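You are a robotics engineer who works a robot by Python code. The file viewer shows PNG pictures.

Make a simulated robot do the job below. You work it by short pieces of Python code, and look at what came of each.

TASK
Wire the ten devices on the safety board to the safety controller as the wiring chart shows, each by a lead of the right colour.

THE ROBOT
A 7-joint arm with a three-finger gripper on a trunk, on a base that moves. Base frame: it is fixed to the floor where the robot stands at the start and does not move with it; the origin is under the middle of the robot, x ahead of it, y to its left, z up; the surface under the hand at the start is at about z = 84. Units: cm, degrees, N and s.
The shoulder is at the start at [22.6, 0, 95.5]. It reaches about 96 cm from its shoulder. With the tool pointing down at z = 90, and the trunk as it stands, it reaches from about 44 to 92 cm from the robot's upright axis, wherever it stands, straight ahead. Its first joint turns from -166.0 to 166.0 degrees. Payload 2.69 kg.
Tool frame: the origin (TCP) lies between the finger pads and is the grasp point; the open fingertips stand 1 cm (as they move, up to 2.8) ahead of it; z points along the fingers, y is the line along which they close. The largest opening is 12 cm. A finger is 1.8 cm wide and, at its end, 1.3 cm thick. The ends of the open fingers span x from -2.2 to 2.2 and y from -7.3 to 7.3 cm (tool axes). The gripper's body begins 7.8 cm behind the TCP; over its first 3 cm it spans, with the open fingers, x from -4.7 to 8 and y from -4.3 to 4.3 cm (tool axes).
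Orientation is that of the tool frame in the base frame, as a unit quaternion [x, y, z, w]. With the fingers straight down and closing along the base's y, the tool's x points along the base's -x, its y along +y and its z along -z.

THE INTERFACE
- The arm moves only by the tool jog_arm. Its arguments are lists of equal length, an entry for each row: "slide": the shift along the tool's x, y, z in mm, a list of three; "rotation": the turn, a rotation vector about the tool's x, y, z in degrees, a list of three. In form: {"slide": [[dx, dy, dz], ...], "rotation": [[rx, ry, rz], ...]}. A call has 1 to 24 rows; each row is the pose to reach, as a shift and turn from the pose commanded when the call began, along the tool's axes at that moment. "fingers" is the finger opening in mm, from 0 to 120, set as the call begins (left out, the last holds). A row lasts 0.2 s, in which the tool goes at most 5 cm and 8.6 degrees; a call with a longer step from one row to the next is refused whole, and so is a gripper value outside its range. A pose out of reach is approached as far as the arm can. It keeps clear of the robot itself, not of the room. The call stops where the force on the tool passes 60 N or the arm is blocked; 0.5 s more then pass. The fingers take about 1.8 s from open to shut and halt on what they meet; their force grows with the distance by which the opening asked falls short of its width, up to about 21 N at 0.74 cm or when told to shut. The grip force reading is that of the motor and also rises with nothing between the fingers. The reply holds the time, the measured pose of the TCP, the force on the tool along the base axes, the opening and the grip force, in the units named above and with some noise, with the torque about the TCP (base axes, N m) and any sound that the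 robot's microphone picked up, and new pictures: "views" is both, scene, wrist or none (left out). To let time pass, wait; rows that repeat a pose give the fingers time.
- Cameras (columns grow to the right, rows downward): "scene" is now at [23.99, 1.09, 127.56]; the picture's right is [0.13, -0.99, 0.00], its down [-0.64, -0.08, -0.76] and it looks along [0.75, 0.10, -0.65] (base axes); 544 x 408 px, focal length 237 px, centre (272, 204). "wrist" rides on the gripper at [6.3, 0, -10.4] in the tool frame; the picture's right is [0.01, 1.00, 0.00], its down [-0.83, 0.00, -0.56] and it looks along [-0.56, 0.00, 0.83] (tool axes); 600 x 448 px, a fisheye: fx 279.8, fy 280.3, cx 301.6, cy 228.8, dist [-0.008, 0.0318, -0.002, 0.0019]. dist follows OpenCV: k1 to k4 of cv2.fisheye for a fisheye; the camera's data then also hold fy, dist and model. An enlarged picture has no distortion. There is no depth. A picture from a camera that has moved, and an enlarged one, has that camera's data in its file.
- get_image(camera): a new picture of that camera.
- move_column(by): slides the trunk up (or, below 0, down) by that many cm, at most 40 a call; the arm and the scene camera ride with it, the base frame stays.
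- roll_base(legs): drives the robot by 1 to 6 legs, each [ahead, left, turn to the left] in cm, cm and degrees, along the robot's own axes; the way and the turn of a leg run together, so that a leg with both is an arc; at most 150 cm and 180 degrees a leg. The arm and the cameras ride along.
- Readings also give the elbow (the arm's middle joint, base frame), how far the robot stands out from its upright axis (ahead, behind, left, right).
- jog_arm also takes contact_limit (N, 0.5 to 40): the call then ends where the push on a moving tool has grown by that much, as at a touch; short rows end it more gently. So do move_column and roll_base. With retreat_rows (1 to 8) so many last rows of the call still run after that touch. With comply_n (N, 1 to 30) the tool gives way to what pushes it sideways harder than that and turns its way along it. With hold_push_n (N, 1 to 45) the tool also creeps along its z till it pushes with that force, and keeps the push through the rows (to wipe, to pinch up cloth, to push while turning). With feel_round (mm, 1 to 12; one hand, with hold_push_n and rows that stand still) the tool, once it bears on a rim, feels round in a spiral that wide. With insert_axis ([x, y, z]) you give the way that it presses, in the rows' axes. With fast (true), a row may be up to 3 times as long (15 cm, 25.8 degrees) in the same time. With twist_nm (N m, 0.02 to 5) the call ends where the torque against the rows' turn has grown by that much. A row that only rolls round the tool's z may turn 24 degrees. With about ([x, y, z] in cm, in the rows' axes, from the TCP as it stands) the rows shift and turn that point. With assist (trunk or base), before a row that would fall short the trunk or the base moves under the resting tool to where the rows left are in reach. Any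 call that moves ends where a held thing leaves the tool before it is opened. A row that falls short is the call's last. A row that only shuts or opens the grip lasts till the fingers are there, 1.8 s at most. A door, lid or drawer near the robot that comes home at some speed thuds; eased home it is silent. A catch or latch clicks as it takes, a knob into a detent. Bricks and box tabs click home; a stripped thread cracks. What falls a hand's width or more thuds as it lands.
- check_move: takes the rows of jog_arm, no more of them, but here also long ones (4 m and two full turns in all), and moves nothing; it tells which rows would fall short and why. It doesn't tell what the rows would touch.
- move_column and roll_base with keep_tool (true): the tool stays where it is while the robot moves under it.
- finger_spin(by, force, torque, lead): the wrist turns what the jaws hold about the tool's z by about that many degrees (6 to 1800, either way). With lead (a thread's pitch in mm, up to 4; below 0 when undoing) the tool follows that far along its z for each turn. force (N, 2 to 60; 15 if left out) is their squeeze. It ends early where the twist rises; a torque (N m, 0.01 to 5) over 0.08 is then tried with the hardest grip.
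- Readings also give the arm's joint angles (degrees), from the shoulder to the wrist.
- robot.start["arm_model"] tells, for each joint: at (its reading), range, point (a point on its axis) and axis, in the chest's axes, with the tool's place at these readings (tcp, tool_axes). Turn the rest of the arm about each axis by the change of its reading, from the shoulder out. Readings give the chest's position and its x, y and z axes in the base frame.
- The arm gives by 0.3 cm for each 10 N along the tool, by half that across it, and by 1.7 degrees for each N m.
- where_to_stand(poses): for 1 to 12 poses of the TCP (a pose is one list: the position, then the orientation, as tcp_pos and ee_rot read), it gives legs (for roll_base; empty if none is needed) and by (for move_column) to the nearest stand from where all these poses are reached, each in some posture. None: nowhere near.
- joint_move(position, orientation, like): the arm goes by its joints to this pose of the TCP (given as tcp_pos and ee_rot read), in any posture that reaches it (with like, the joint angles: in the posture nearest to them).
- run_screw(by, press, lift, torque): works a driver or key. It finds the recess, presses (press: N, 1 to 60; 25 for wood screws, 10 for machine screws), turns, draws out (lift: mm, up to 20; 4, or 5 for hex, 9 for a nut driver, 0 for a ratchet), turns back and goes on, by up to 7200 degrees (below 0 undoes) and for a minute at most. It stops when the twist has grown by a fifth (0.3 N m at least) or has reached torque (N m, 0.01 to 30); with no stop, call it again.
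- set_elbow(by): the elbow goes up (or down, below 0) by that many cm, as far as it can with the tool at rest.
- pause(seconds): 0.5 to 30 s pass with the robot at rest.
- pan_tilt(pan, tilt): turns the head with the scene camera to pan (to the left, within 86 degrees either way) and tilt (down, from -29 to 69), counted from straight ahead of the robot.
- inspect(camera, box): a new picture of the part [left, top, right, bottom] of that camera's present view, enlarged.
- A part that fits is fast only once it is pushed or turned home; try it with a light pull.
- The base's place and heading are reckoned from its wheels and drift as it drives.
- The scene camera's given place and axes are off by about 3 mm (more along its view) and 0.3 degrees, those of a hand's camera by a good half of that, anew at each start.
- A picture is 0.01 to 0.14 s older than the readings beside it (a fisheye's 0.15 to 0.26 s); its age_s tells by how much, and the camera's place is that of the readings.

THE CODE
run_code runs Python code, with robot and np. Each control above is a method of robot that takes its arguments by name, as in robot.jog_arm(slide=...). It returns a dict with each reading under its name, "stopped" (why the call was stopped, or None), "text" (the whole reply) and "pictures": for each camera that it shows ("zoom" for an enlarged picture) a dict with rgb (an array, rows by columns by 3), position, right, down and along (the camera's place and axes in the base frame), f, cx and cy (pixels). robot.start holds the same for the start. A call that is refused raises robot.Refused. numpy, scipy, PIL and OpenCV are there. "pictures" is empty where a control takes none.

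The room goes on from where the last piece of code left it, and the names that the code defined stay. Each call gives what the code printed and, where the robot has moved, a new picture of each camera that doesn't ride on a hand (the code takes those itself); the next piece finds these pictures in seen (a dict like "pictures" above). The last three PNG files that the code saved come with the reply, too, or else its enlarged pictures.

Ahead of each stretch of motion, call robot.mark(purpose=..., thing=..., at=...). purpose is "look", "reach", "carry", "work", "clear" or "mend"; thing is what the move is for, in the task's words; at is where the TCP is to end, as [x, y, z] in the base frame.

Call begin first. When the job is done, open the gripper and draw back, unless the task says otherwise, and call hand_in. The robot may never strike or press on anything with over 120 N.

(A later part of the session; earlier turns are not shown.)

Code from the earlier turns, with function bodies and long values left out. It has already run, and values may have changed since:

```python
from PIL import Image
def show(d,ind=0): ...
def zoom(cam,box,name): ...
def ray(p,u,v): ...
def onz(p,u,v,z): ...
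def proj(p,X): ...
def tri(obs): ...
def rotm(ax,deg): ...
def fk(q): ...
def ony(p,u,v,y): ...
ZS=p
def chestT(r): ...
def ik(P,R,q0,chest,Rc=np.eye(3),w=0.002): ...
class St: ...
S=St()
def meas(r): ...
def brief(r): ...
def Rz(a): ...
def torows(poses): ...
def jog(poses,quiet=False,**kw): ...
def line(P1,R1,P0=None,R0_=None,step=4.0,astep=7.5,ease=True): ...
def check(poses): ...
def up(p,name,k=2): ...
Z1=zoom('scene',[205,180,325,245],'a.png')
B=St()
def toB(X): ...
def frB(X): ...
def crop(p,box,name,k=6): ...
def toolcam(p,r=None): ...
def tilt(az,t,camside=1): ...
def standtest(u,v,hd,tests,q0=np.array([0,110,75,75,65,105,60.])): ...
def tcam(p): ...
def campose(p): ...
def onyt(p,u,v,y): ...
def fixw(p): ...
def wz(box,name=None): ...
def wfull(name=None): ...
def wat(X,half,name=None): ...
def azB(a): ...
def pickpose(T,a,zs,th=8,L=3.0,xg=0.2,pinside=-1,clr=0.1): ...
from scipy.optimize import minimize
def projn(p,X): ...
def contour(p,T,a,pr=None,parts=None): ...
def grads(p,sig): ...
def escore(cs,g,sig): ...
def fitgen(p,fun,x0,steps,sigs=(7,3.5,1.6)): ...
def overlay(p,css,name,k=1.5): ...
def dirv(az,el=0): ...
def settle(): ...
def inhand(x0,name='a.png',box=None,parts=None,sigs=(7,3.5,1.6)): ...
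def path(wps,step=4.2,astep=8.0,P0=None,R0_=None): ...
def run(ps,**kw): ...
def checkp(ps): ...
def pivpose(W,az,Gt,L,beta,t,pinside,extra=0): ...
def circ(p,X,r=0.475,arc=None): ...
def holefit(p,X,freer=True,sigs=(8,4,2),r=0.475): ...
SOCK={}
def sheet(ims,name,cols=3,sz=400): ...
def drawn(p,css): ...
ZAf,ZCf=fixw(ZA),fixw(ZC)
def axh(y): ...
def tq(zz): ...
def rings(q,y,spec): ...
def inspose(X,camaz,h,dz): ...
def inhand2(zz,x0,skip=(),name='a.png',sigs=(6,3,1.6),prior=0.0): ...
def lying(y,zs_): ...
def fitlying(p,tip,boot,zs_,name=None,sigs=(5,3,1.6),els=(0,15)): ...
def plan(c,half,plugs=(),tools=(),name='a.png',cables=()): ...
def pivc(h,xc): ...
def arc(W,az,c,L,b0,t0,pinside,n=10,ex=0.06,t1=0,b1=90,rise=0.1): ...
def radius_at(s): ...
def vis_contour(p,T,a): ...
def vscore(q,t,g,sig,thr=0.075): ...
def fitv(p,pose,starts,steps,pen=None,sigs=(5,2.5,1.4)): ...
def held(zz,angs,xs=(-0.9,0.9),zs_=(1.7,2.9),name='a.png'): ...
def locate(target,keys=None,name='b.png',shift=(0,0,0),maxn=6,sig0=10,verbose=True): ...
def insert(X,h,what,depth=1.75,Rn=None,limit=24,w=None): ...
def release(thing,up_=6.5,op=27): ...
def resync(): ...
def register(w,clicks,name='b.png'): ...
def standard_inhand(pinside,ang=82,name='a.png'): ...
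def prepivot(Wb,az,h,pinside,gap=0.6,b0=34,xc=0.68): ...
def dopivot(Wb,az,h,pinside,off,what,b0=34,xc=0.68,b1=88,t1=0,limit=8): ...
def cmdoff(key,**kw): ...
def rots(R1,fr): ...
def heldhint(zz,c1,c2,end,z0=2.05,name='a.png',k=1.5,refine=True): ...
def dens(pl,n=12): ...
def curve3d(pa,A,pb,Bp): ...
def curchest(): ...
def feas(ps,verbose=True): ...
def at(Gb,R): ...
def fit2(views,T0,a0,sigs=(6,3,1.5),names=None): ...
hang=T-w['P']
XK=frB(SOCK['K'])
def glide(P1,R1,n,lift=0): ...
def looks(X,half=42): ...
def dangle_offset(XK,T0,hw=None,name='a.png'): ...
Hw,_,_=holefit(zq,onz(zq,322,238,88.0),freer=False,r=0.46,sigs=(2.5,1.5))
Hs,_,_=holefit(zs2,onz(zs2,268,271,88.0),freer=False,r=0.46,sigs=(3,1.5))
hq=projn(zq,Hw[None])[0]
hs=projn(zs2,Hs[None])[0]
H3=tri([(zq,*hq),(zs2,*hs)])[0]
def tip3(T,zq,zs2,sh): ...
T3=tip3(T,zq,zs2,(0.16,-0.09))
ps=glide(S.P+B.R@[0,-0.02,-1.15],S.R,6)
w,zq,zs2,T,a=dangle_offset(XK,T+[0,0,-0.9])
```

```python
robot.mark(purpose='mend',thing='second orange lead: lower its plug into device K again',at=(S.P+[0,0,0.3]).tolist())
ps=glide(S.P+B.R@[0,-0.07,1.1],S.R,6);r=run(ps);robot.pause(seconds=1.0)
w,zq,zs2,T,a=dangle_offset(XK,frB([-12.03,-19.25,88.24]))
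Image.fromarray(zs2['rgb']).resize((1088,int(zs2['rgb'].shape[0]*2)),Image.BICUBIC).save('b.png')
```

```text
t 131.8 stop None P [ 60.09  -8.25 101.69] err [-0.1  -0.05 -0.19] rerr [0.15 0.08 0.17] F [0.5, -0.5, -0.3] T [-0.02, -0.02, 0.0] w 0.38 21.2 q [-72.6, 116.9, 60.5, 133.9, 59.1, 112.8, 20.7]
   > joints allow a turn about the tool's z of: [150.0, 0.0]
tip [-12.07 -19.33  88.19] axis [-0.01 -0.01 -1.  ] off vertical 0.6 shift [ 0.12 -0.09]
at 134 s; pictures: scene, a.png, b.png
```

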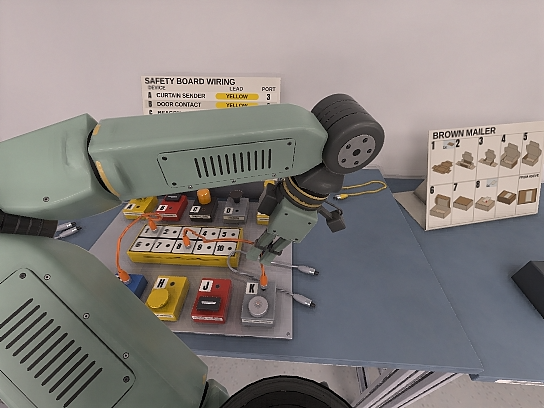

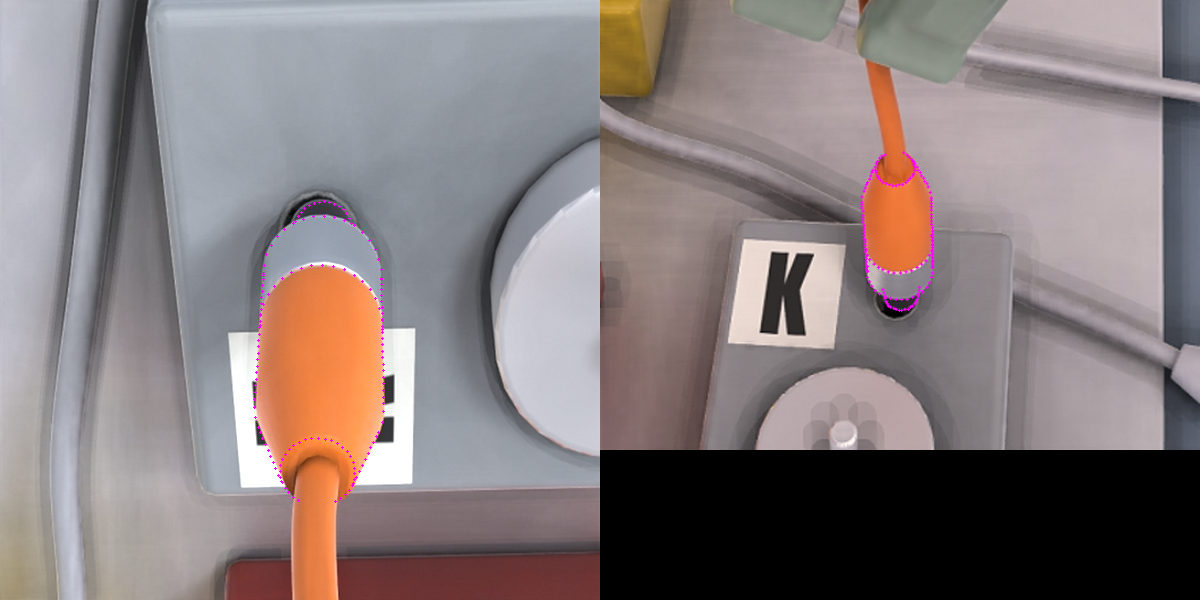

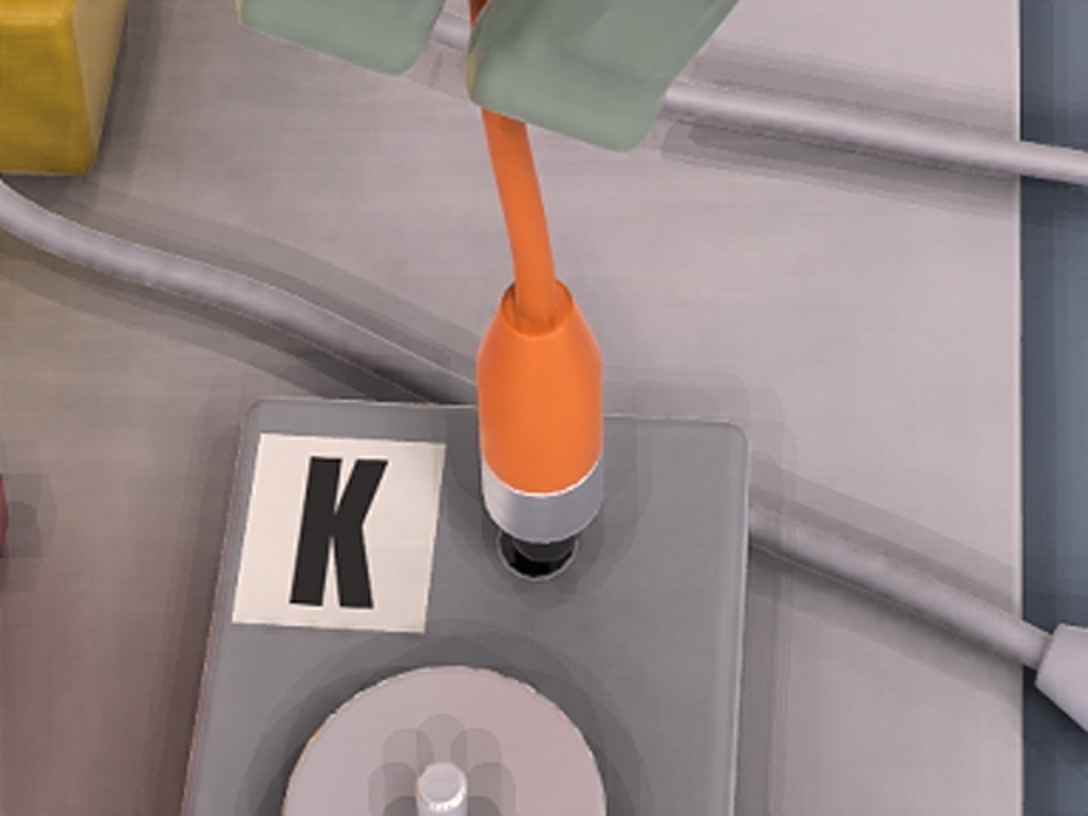

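```python
ps=glide(S.P+B.R@[0.02,0.05,-0.6],S.R,5);r=run(ps);settle()
w,zq,zs2,T,a=dangle_offset(XK,frB([-12.03,-19.25,87.7]))
Image.fromarray(zs2['rgb']).resize((1088,int(zs2['rgb'].shape[0]*2)),Image.BICUBIC).save('b.png')
```

```text
t 134.8 stop None P [ 60.19  -8.08 101.25] err [-0.03  0.08 -0.03] rerr [0.15 0.08 0.17] F [-0.1, 0.4, -0.1] T [-0.04, 0.01, -0.02] w 0.38 20.8 q [-72.4, 116.6, 61.3, 134.3, 59.8, 112.4, 20.5]
   > joints allow a turn about the tool's z of: [150.0, 0.0]
tip [-12.   -19.29  87.75] axis [-0.01 -0.01 -1.  ] off vertical 1.0 shift [ 0.01 -0.04]
at 135 s; pictures: scene, a.png, b.png
```

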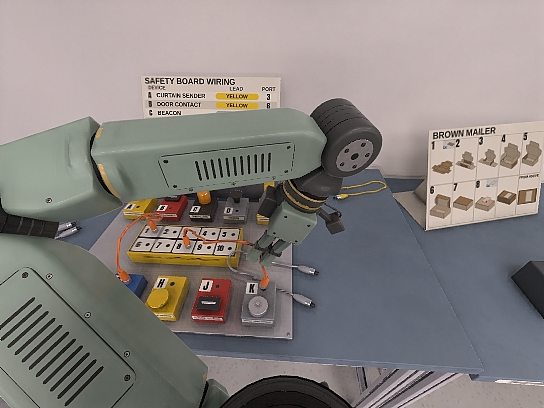

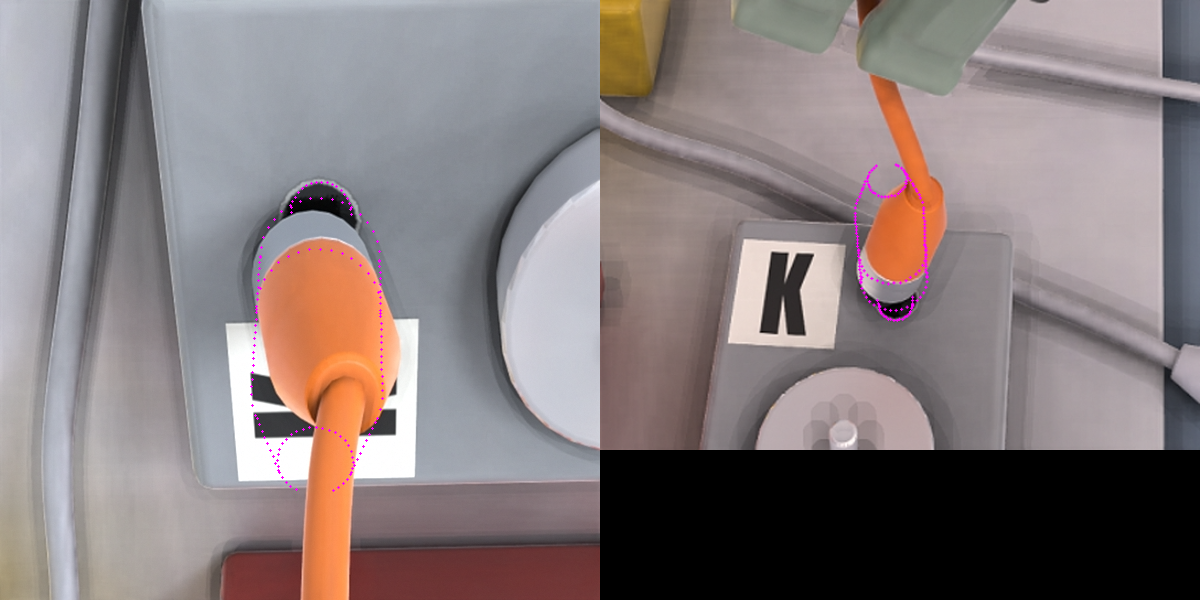

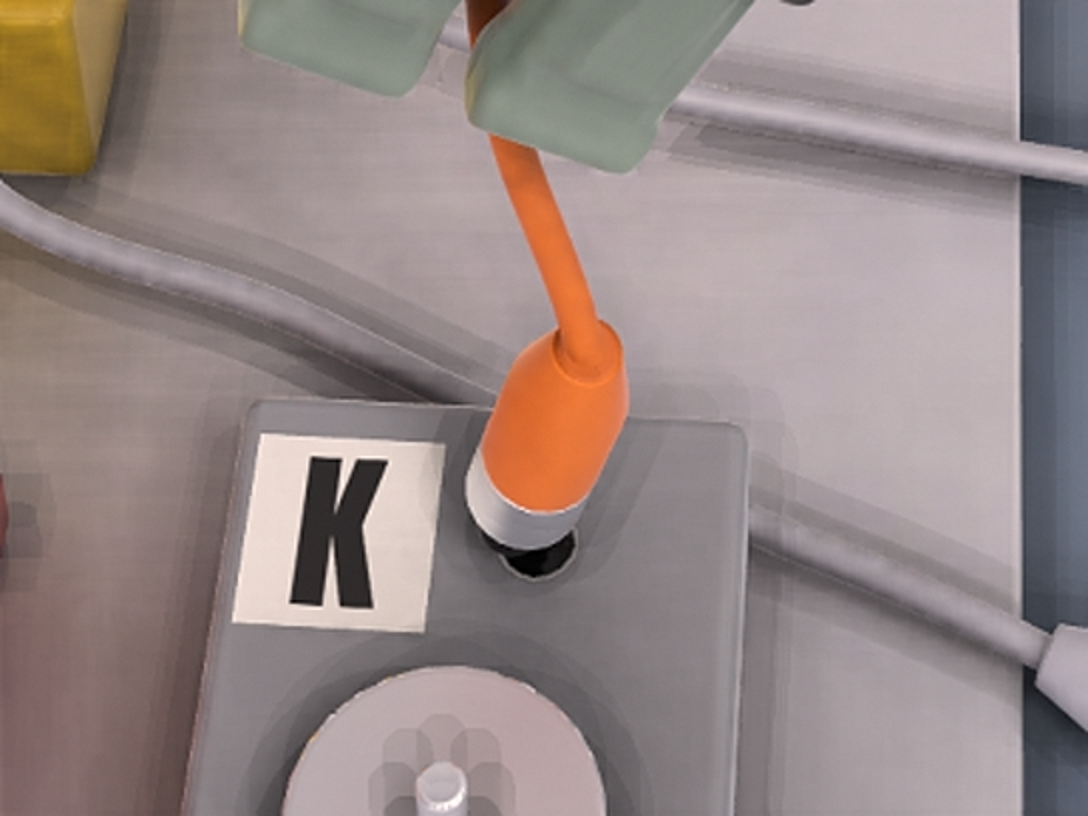

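```python
def hangat(tipb): return frB(tipb)-hang,S.R
wp=[hangat([-11.5,-19.5,91]),hangat([-2,-20.5,92.5]),hangat([7.3,-21,86.5]),hangat([7.3,-21,84.6])]
ps=path(wp,step=2.4)
ps+=[hangat([7.3-5*np.sin(t)-0.2,-21,84.5-4.35*(1-np.cos(t))]) for t in np.radians([15,32,50,68,84,90])]
print(len(ps),checkp(ps))
robot.mark(purpose='mend',thing='second orange lead: lay its loose plug flat',at=ps[-1][0].tolist())
r=run(ps);settle()
w=wfull('a.png');zs=zoom('scene',[180,185,320,305],'b.png')
```

```text
19 every row is in reach
t 139.4 stop None P [ 73.64 -12.32  93.71] err [-0.05  0.19 -0.09] rerr [0.15 0.08 0.17] F [-0.5, -0.9, 0.6] T [0.0, -0.01, 0.01] w 0.38 21.1 q [-55.7, 112.2, 84.8, 116.2, 78.9, 106.2, 28.2]
   > joints allow a turn about the tool's z of: [140.0, -200.0]
at 140 s; pictures: scene, a.png, b.png
```

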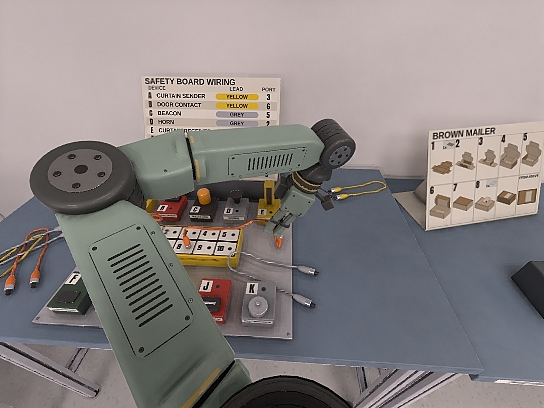

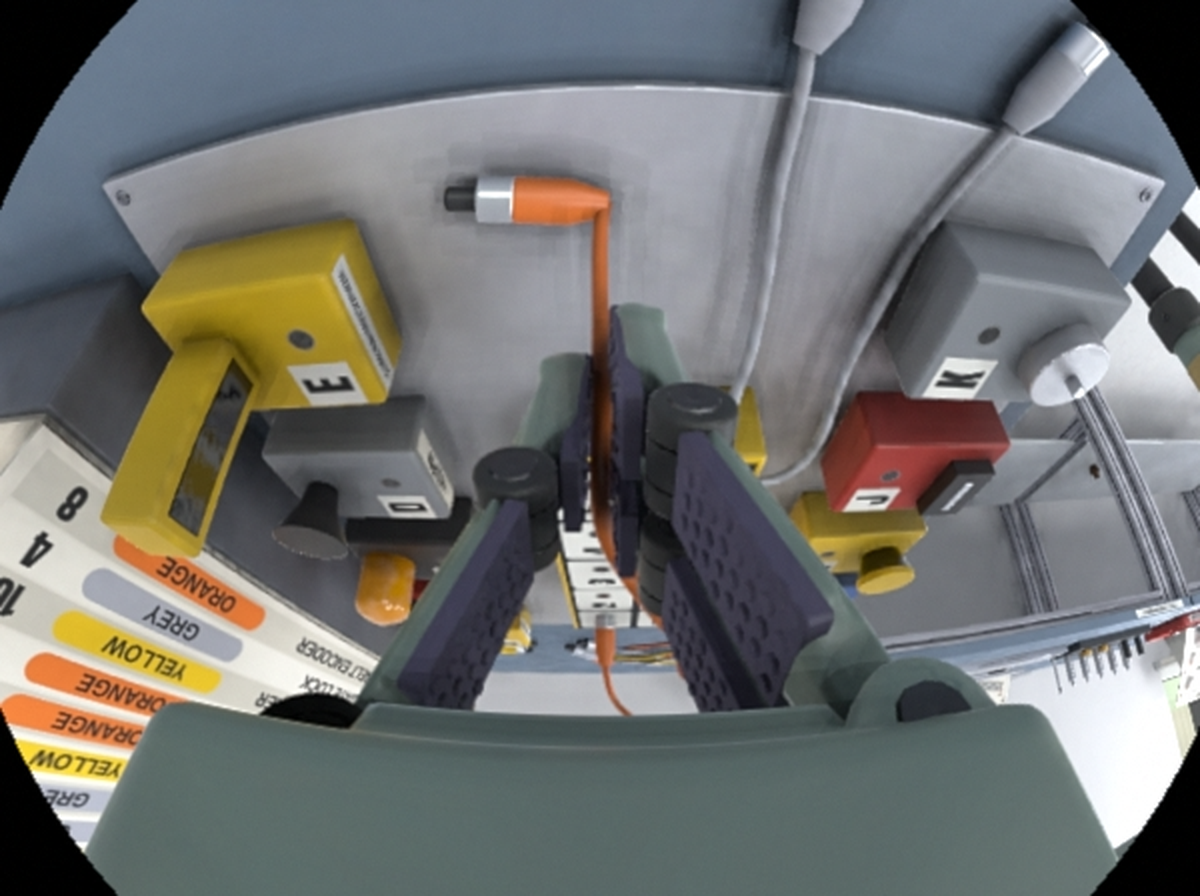

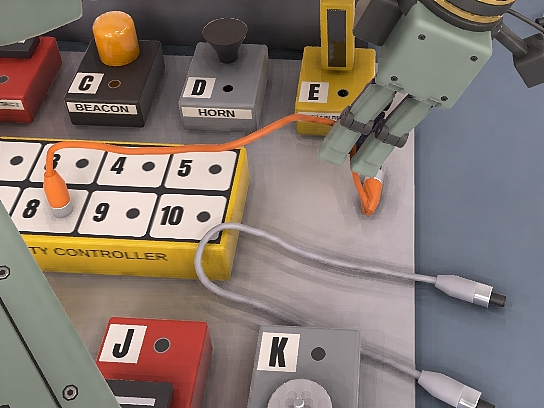

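```python
robot.mark(purpose='clear',thing="second orange lead, cable",at=frB([3,-25,98]).tolist())
r=jog([(S.P,S.R)],fingers=27,quiet=True)
Rh=tilt(180,8,1)
Rs=rots(Rh,[.03,.45])
ps=path([(S.P+B.R@[0,-3.5,3.5],Rs[0]),(frB([2.5,-25.5,100]),Rs[1]),(frB([3.8,-22.5,99.5]),Rh)],step=3.5)
print(len(ps),checkp(ps))
r=jog(ps[:2],quiet=True)
robot.mark(purpose='reach',thing='second orange lead, second plug',at=frB([4.3,-21.8,87.7]).tolist())
r=run(ps[2:]);settle()
w=wfull('a.png');zs=zoom('scene',[180,185,320,305],'b.png')
```

```text
14 every row is in reach
t 145.0 stop None P [ 75.4  -13.66  99.4 ] err [-0.03  0.23 -0.1 ] rerr [-0.16  0.3  -0.13] F [0.0, 0.7, 0.5] T [-0.02, -0.05, 0.0] w 2.7 0.1 q [-65.3, 103.1, 67.9, 113.8, 75.1, 99.7, 123.5]
   > joints allow a turn about the tool's z of: [50.0, -140.0]
at 145 s; pictures: scene, a.png, b.png
```

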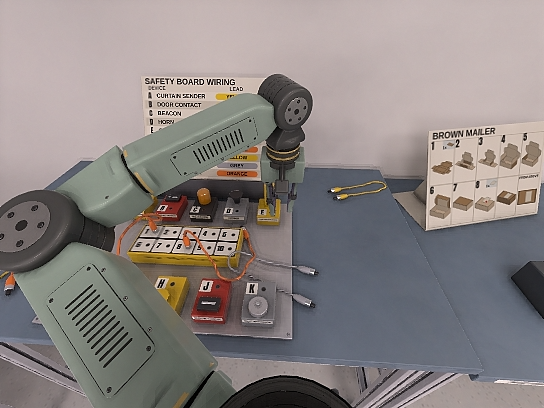

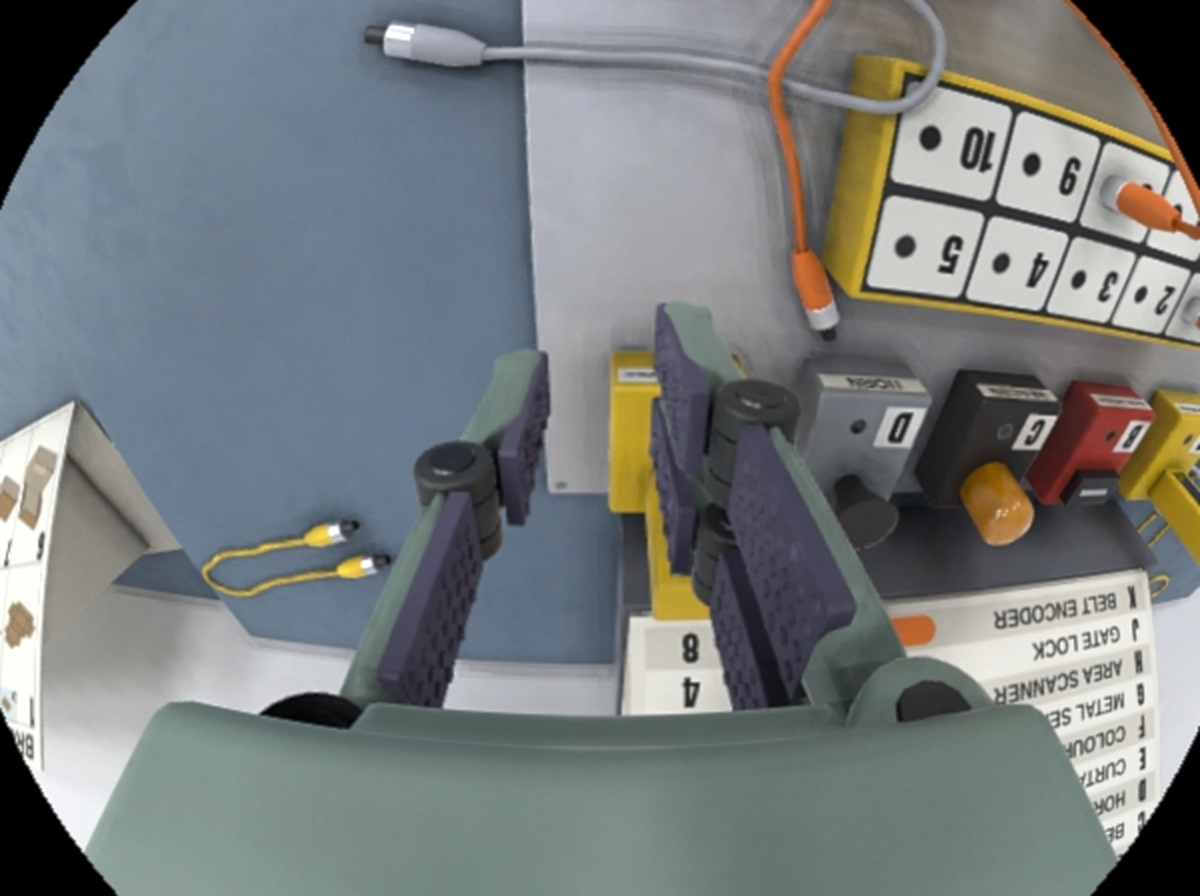

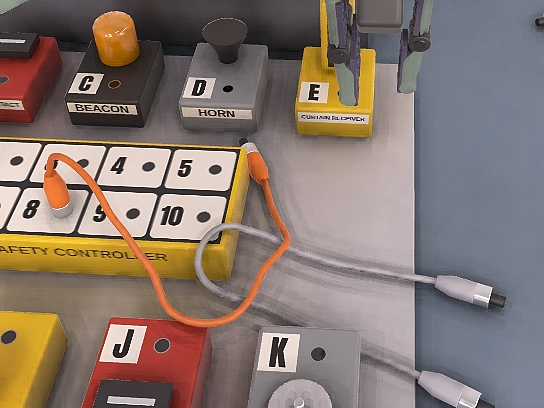

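```python
z=wz([365,105,450,190]);t_=projn(z,np.array([onz(w,829/2,337/2,85.25),onz(w,802/2,252/2,85.25)]))
T,a=fitlying(z,t_[0],t_[1],84.5,'a.png',els=(0,6),sigs=(10,5,2))
X=locate('5',keys=['5','10','4','9','D','3'],name=None)
off=toB(X)-SOCK['5'];print(off,B.R.T@(w['P']-S.P))
Tm=T-B.R@off
P,R,g=pickpose(Tm,a,84.5,th=8,L=3.0,xg=0.25,pinside=1)
P2,R2,g=pickpose(Tm,a,84.5,th=8,L=3.0,xg=0.25,pinside=-1)
plan((6,-13),8,[(Tm,a)],[(P,R,2.3),(P2,R2,2.3)],name='b.png')
```

```text
tip [  8.72 -11.03  85.24] boot [  4.25 -13.49  85.27] az 28.8 el 0.3 score 0.361
   5 [-0.22  0.02  0.  ] 0.461 0.47 True
   10 [-0.18  0.03  0.  ] 0.461 0.5 True
   4 [-0.21 -0.03  0.  ] 0.464 0.49 True
   9 [-0.17 -0.02  0.  ] 0.462 0.52 True
   D [-0.18  0.11  0.  ] 0.456 0.45 True
   3 [-0.2  -0.06  0.  ] 0.464 0.52 True
offset of 5 [-0.19  0.07 -0.08] from ['5', '10', '4', '9', 'D', '3']
[-0.19  0.07 -0.08] [-0.03  0.04 -0.07]
at 145 s; pictures: a.png, b.png
```

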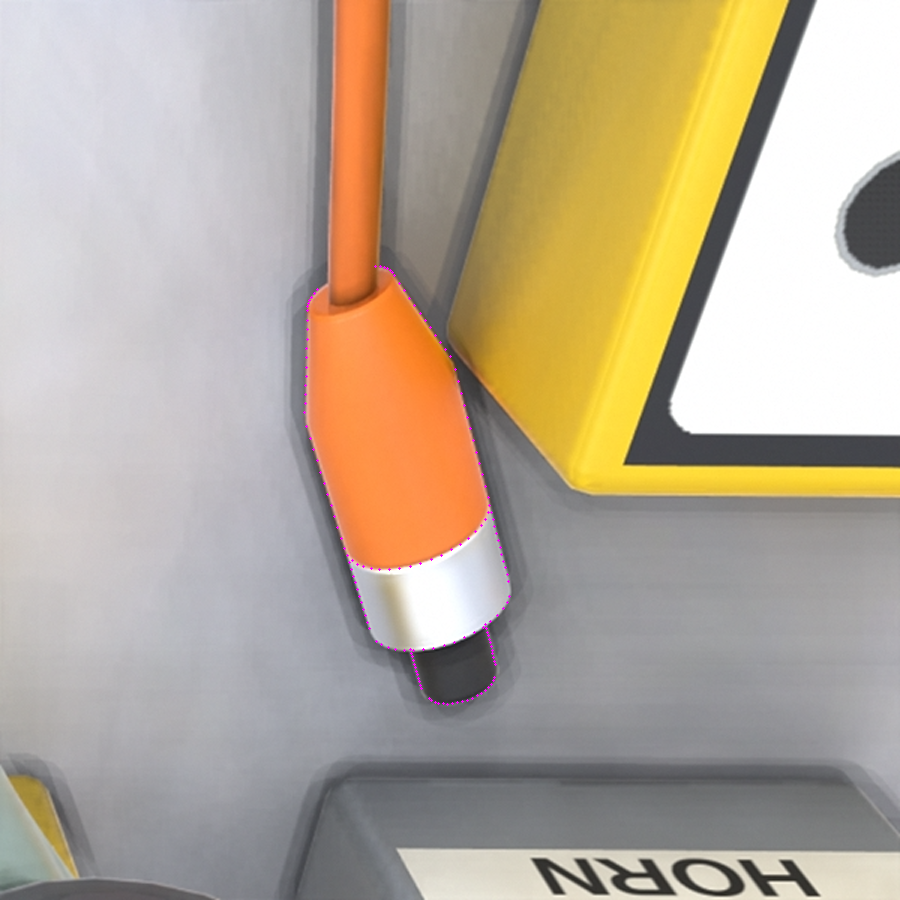

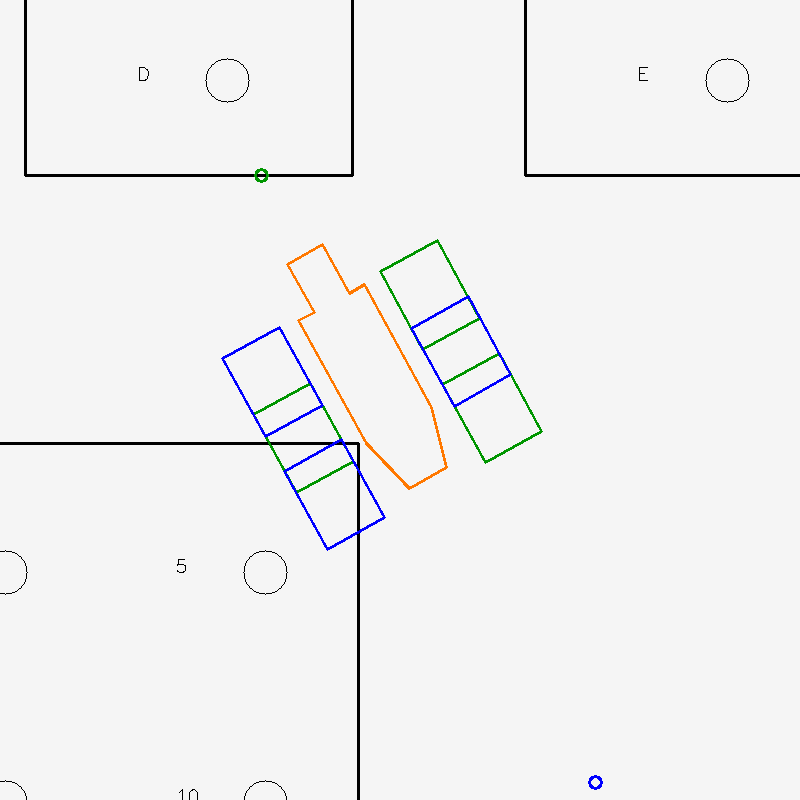

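```python
def top2(views,X0,r0,name):
    def cost(y,G,s): return -sum(escore(circ(p,y[:3],y[3]),g,s) for p,g in zip(views,G))
    y=np.r_[X0,r0]
    for s in (5,2.5,1.5):
        G=[grads(p,s) for p in views];y=minimize(cost,y,args=(G,s),method='Nelder-Mead',options=dict(initial_simplex=np.vstack([y,y+np.eye(4)*0.03*s]),maxfev=600)).x
    sheet([drawn(p,[circ(p,y[:3],y[3])]) for p in views],name,cols=2,sz=500);return y
X0=tri([(ZS,223,150),(ZCf,296,389)])[0];y=top2([ZS,ZCf],X0,1.9,'a.png');Ks=tri([(ZS,251,91),(ZCf,196,512)])[0];print('K dial rel socket',B.R.T@(y[:3]-Ks),y[3])
Hs_=onz(Z1,209,325,88.0)
zH=zoom('scene',[135,262,195,322],'b.png');zJ=zoom('scene',[180,262,240,322],'c.png')
```

```text
K dial rel socket [-4.15  0.71  1.06] 1.8839719747667218
at 145 s; pictures: a.png, b.png, c.png
```

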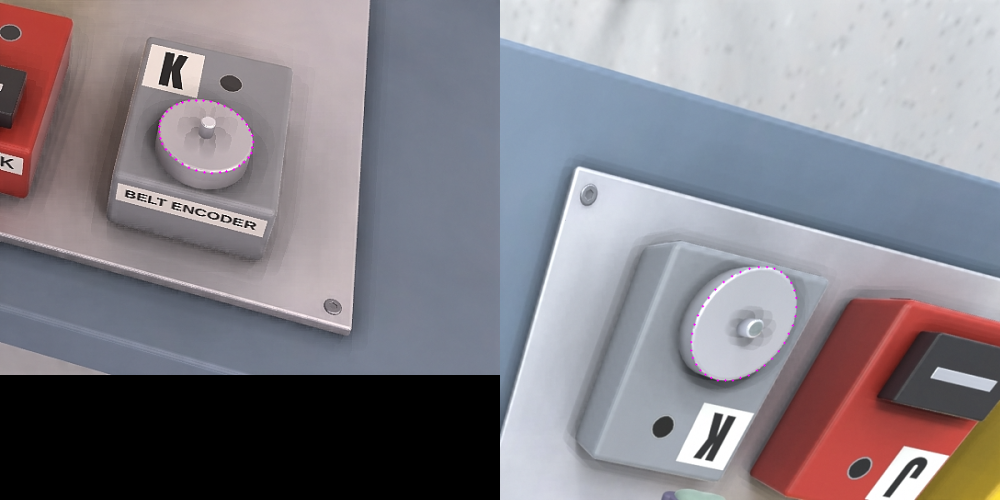

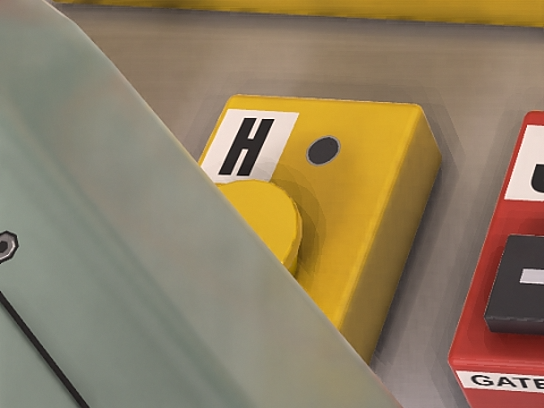

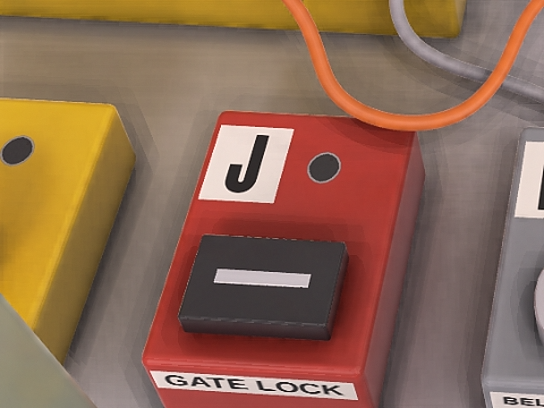

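```python
oc=off-B.R.T@(w['P']-S.P);print(oc)
Rp=tilt(360,0,1);Pp=frB(np.array([6.3,-13.15,84.5+0.3+2.8])+oc)
ps=path([(frB([4.5,-19,100]),tilt(250,3,1)),(frB([5.8,-14.5,98]),tilt(335,0,1)),(Pp+[0,0,6],Rp)],step=3.5)
print(len(ps),checkp(ps+[(Pp,Rp)]))
r=run(ps,fingers=48);settle()
w=wfull('a.png');X=locate('5',keys=['5','10','D','4','E','9'],name=None);off=toB(X)-SOCK['5'];oc=off-B.R.T@(w['P']-S.P);print(oc)
z=wat(T-2.5*a,50);t_=projn(z,np.array([T,T-5.1*a]));T,a=fitlying(z,t_[0],t_[1],84.5,'b.png',els=(0,),sigs=(12,5,2))
```

```text
[-0.16  0.02 -0.  ]
24 every row is in reach
t 150.6 stop None P [79.3  -4.98 93.4 ] err [-0.12  0.11 -0.2 ] rerr [-0.01 -0.11  0.25] F [0.3, 0.5, -0.7] T [0.0, 0.01, 0.01] w 4.76 0.1 q [-72.5, 110.3, 84.7, 105.1, 69.1, 89.6, -37.8]
   > joints allow a turn about the tool's z of: [210.0, -70.0]
   5 [0.06 0.25 0.  ] 0.459 0.43 True
   10 [0.11 0.27 0.  ] 0.459 0.47 True
   D [0.03 0.28 0.  ] 0.463 0.44 True
   4 [0.1  0.21 0.  ] 0.451 0.32 False
   E [-0.   0.3  0. ] 0.462 0.45 True
   9 [-0.87  0.65  0.  ] 0.546 0.09 False
offset of 5 [ 0.03  0.27 -0.06] from ['5', '10', 'D', 'E']
[ 0.08  0.04 -0.03]
tip [  8.86 -10.86  85.25] boot [  4.41 -13.34  85.25] az 29.0 el 0.0 score 0.326
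at 151 s; pictures: scene, a.png, b.png
```

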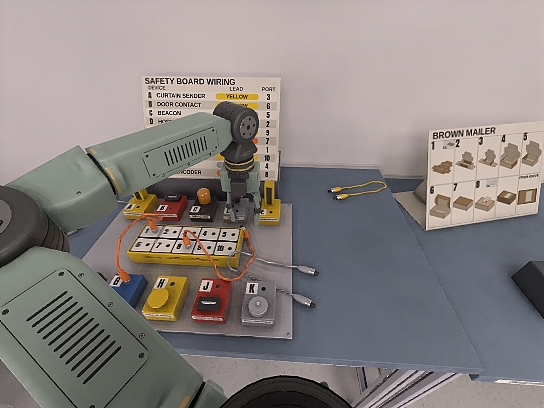

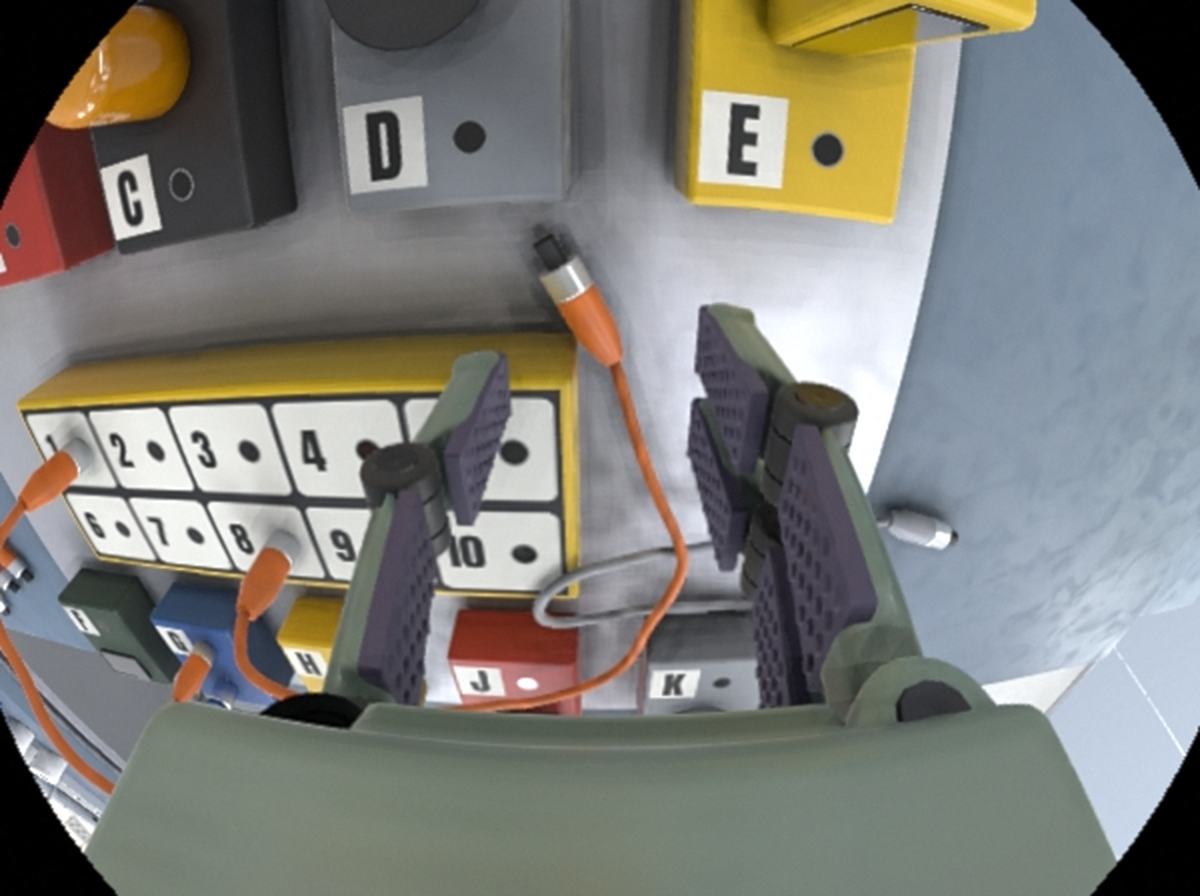

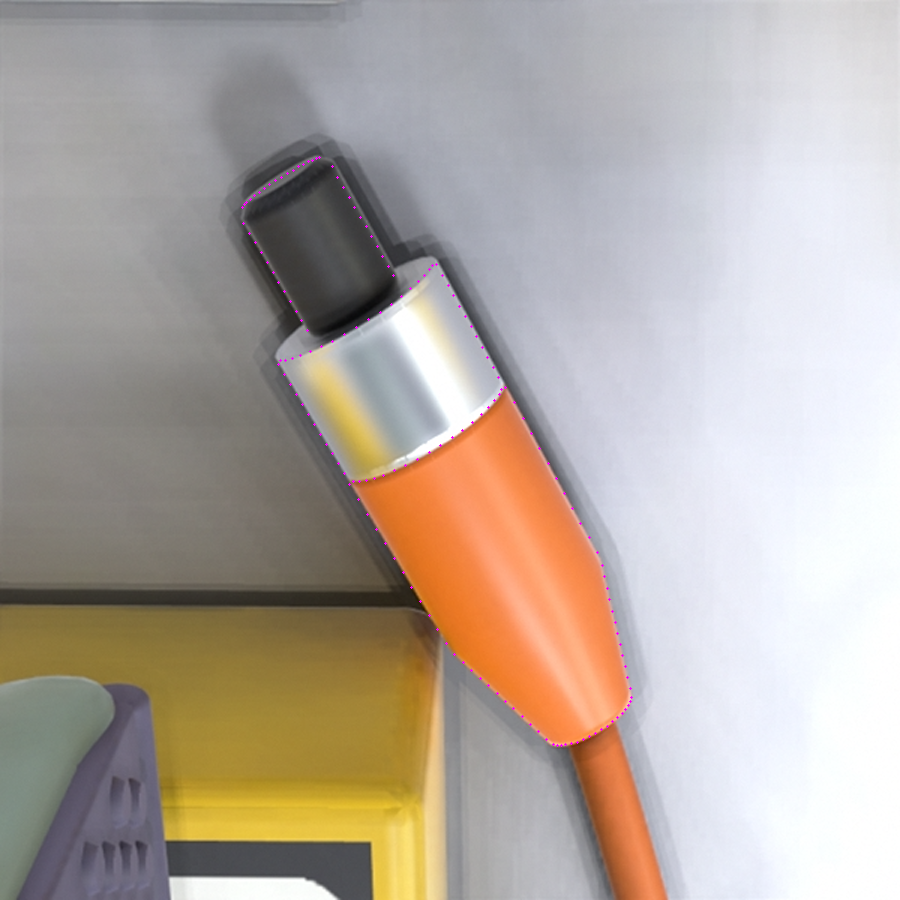

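```python
print('back wall',toB(onz(z,150,606/1.5,84.5)),toB(onz(z,200,800/1.5,88.5)))
Pp=frB([6.34,-13.12,84.5+0.3+2.8])
r=jog(line(Pp,Rp,step=1.5),contact_limit=3)
if not r['stopped']:
    r=jog([(S.P,S.R)],fingers=12);h,zz=standard_inhand(1,ang=88)
```

```text
back wall [  5.12 -10.08  84.5 ] [  5.14 -11.11  88.5 ]
t 152.9 stop stopped in row 3: the force on the tool changed by as much as was asked; the commanded pose now lies on the row's line, as far along as the tool got P [79.36 -4.93 91.3 ] err [0. 0. 0.] rerr [0. 0. 0.] F [0.4, 0.1, 0.0] T [-0.01, 0.02, -0.04] w 4.76 0.1 q [-72.5, 108.9, 86.6, 106.3, 71.0, 87.8, -38.2]
   > joints allow a turn about the tool's z of: [210.0, -90.0]
   > stopped in row 3: the force on the tool changed by as much as was asked; the commanded pose now lies on the row's line, as far along as the tool got
at 153 s; pictures: scene
```

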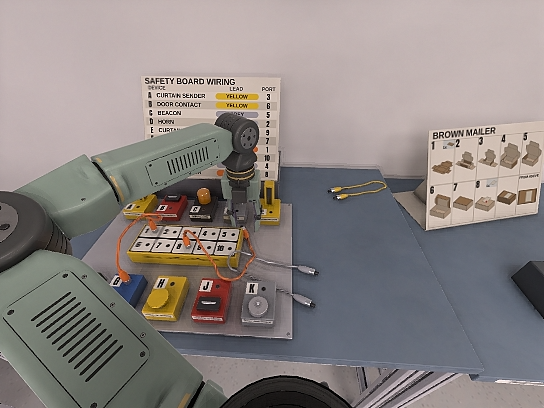

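```python
w=resync();S.R=Rp;print(toB(S.P),toB(w['P']))
z=wz([200,150,290,240],'a.png')
```

```text
[  6.11 -12.97  91.41] [  6.14 -12.97  91.46]
at 153 s; pictures: scene, a.png
```

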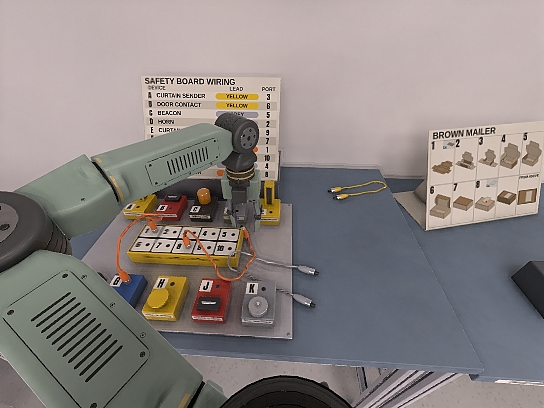

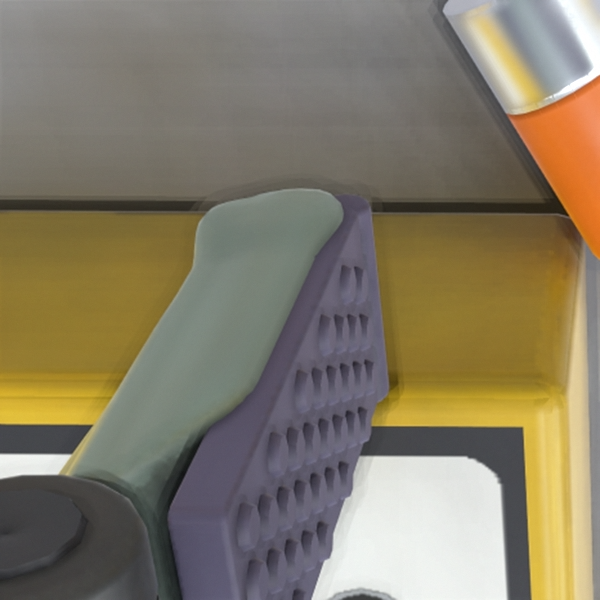

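```python
Pp=frB([6.45,-13.08,84.5+0.3+2.8])
ps=[(np.r_[Pp[:2],S.P[2]+0.15],Rp)];ps+=line(Pp,Rp,ps[0][0],Rp,step=1.3)
r=jog(ps,contact_limit=3)
if not r['stopped']:
    r=jog([(S.P,S.R)],fingers=12);h,zz=standard_inhand(1,ang=88)
```

```text
t 155.6 stop None P [79.62 -5.26 87.61] err [-0.11 -0.16  0.01] rerr [-0.01 -0.11 -0.09] F [-0.4, -0.5, 0.0] T [-0.02, -0.02, -0.01] w 4.76 0.1 q [-71.8, 106.5, 90.3, 107.5, 74.4, 84.8, -39.2]
   > joints allow a turn about the tool's z of: [210.0, -130.0]
t 156.3 stop None P [79.62 -5.26 87.61] err [-0.11 -0.16  0.01] rerr [-0.01 -0.11 -0.09] F [-0.5, -0.2, 0.2] T [0.03, -0.03, -0.02] w 1.53 6.0 q [-71.8, 106.5, 90.3, 107.5, 74.4, 84.8, -39.2]
   > mean force: [0.5, 0.19, 0.0]
   > joints allow a turn about the tool's z of: [210.0, -130.0]
held: tip [ 3.22 -0.34  1.56] angle [95.06 -7.05] G3 [0.25 0.03 1.82] score 0.566
at 156 s; pictures: scene, a.png
```

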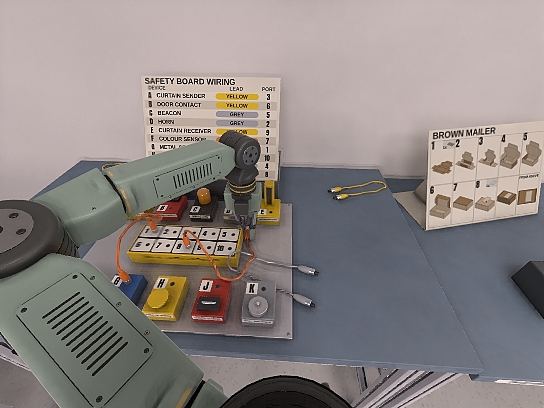

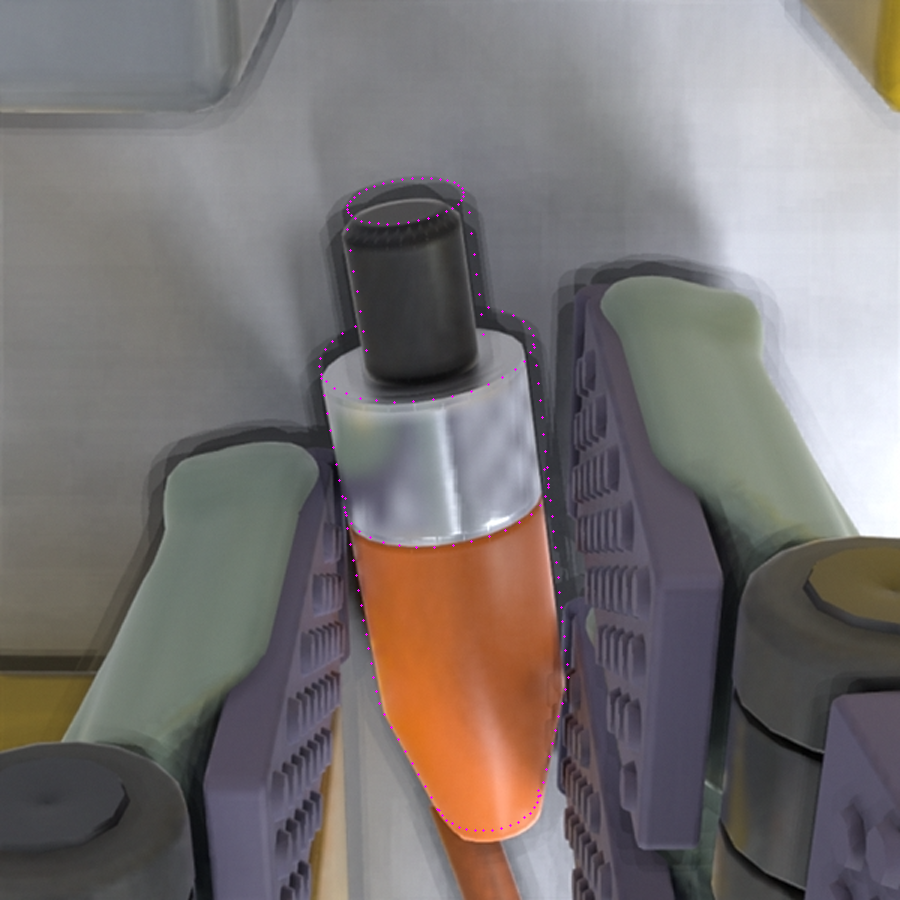

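```python
settle();h,zz=standard_inhand(1,ang=88)
```

```text
held: tip [3.02 0.02 2.29] angle [89.99  0.27] G3 [0.02 0.01 2.28] score 0.874
at 157 s; pictures: scene, a.png
```

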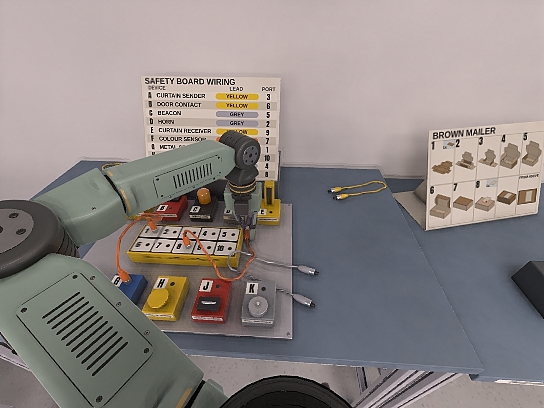

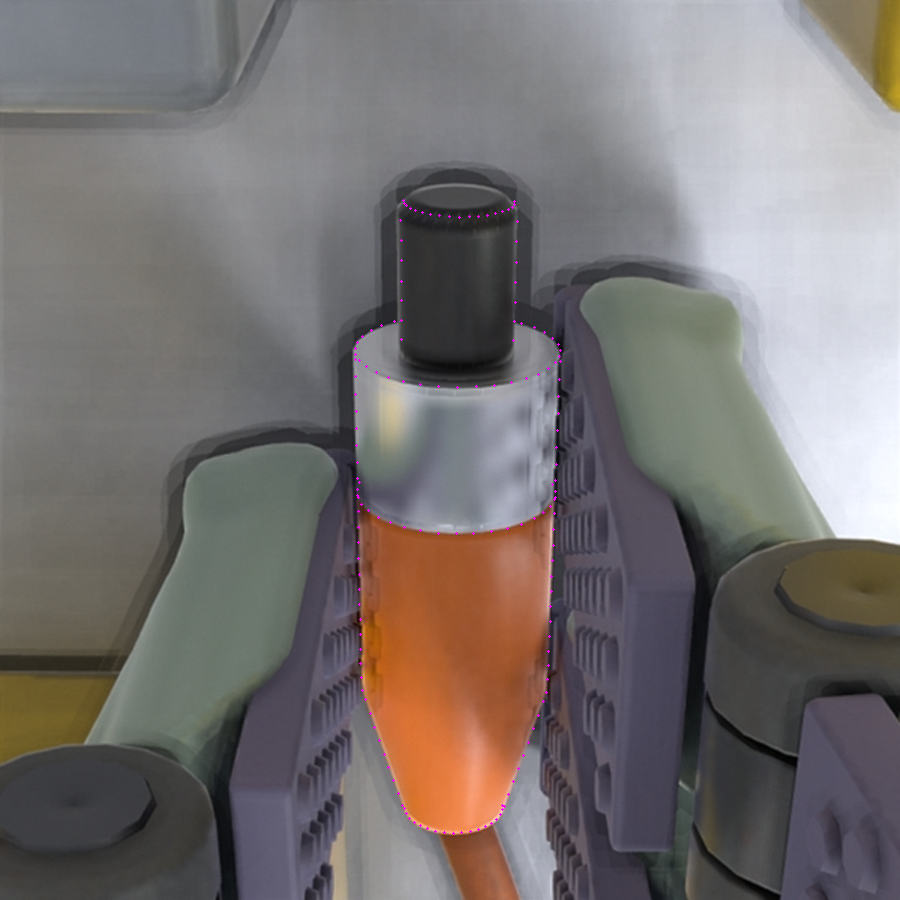

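```python
Wb=[4.68,-12.17,87.87]
Ph,Rh=prepivot(Wb,90,h,1,b0=32,xc=0.42)
ps=path([(S.P+B.R@[0.3,-0.9,2.5],tilt(363,1,1)),(frB([5.5,-16.3,93.3]),tilt(410,14,1)),(Ph+B.R@[0,-1.0,0.8],tilt(445,29,1)),(Ph,Rh)],step=3)
print(len(ps),checkp(ps))
robot.mark(purpose='carry',thing='second orange lead, second plug',at=Ph.tolist())
r=run(ps);settle()
h,zz=standard_inhand(1,ang=88)
off=cmdoff('5',keys=['5','10','4','9','D','3'],maxn=5)
```

```text
14 every row is in reach
t 159.9 stop None P [77.61 -6.2  91.09] err [-0.15 -0.19  0.02] rerr [-0.09  0.03  0.12] F [0.1, 0.4, 0.1] T [0.01, -0.01, 0.0] w 1.51 6.4 q [-82.4, 103.1, 89.1, 103.0, 47.1, 75.4, -110.4]
   > joints allow a turn about the tool's z of: [300.0, -50.0]
held: tip [3.18 0.03 1.94] angle [92.17  0.51] G3 [0.18 0.   2.06] score 0.852
   5 [-0.12  0.25  0.  ] 0.453 0.37 True
   10 [-0.    0.27  0.  ] 0.455 0.34 True
   D [-0.25  0.18  0.  ] 0.456 0.37 True
offset of 5 [-0.15  0.14 -0.12] from ['5', '10', 'D']
commanded offset [ 0.02  0.34 -0.1 ]
at 161 s; pictures: scene, a.png, b.png
```

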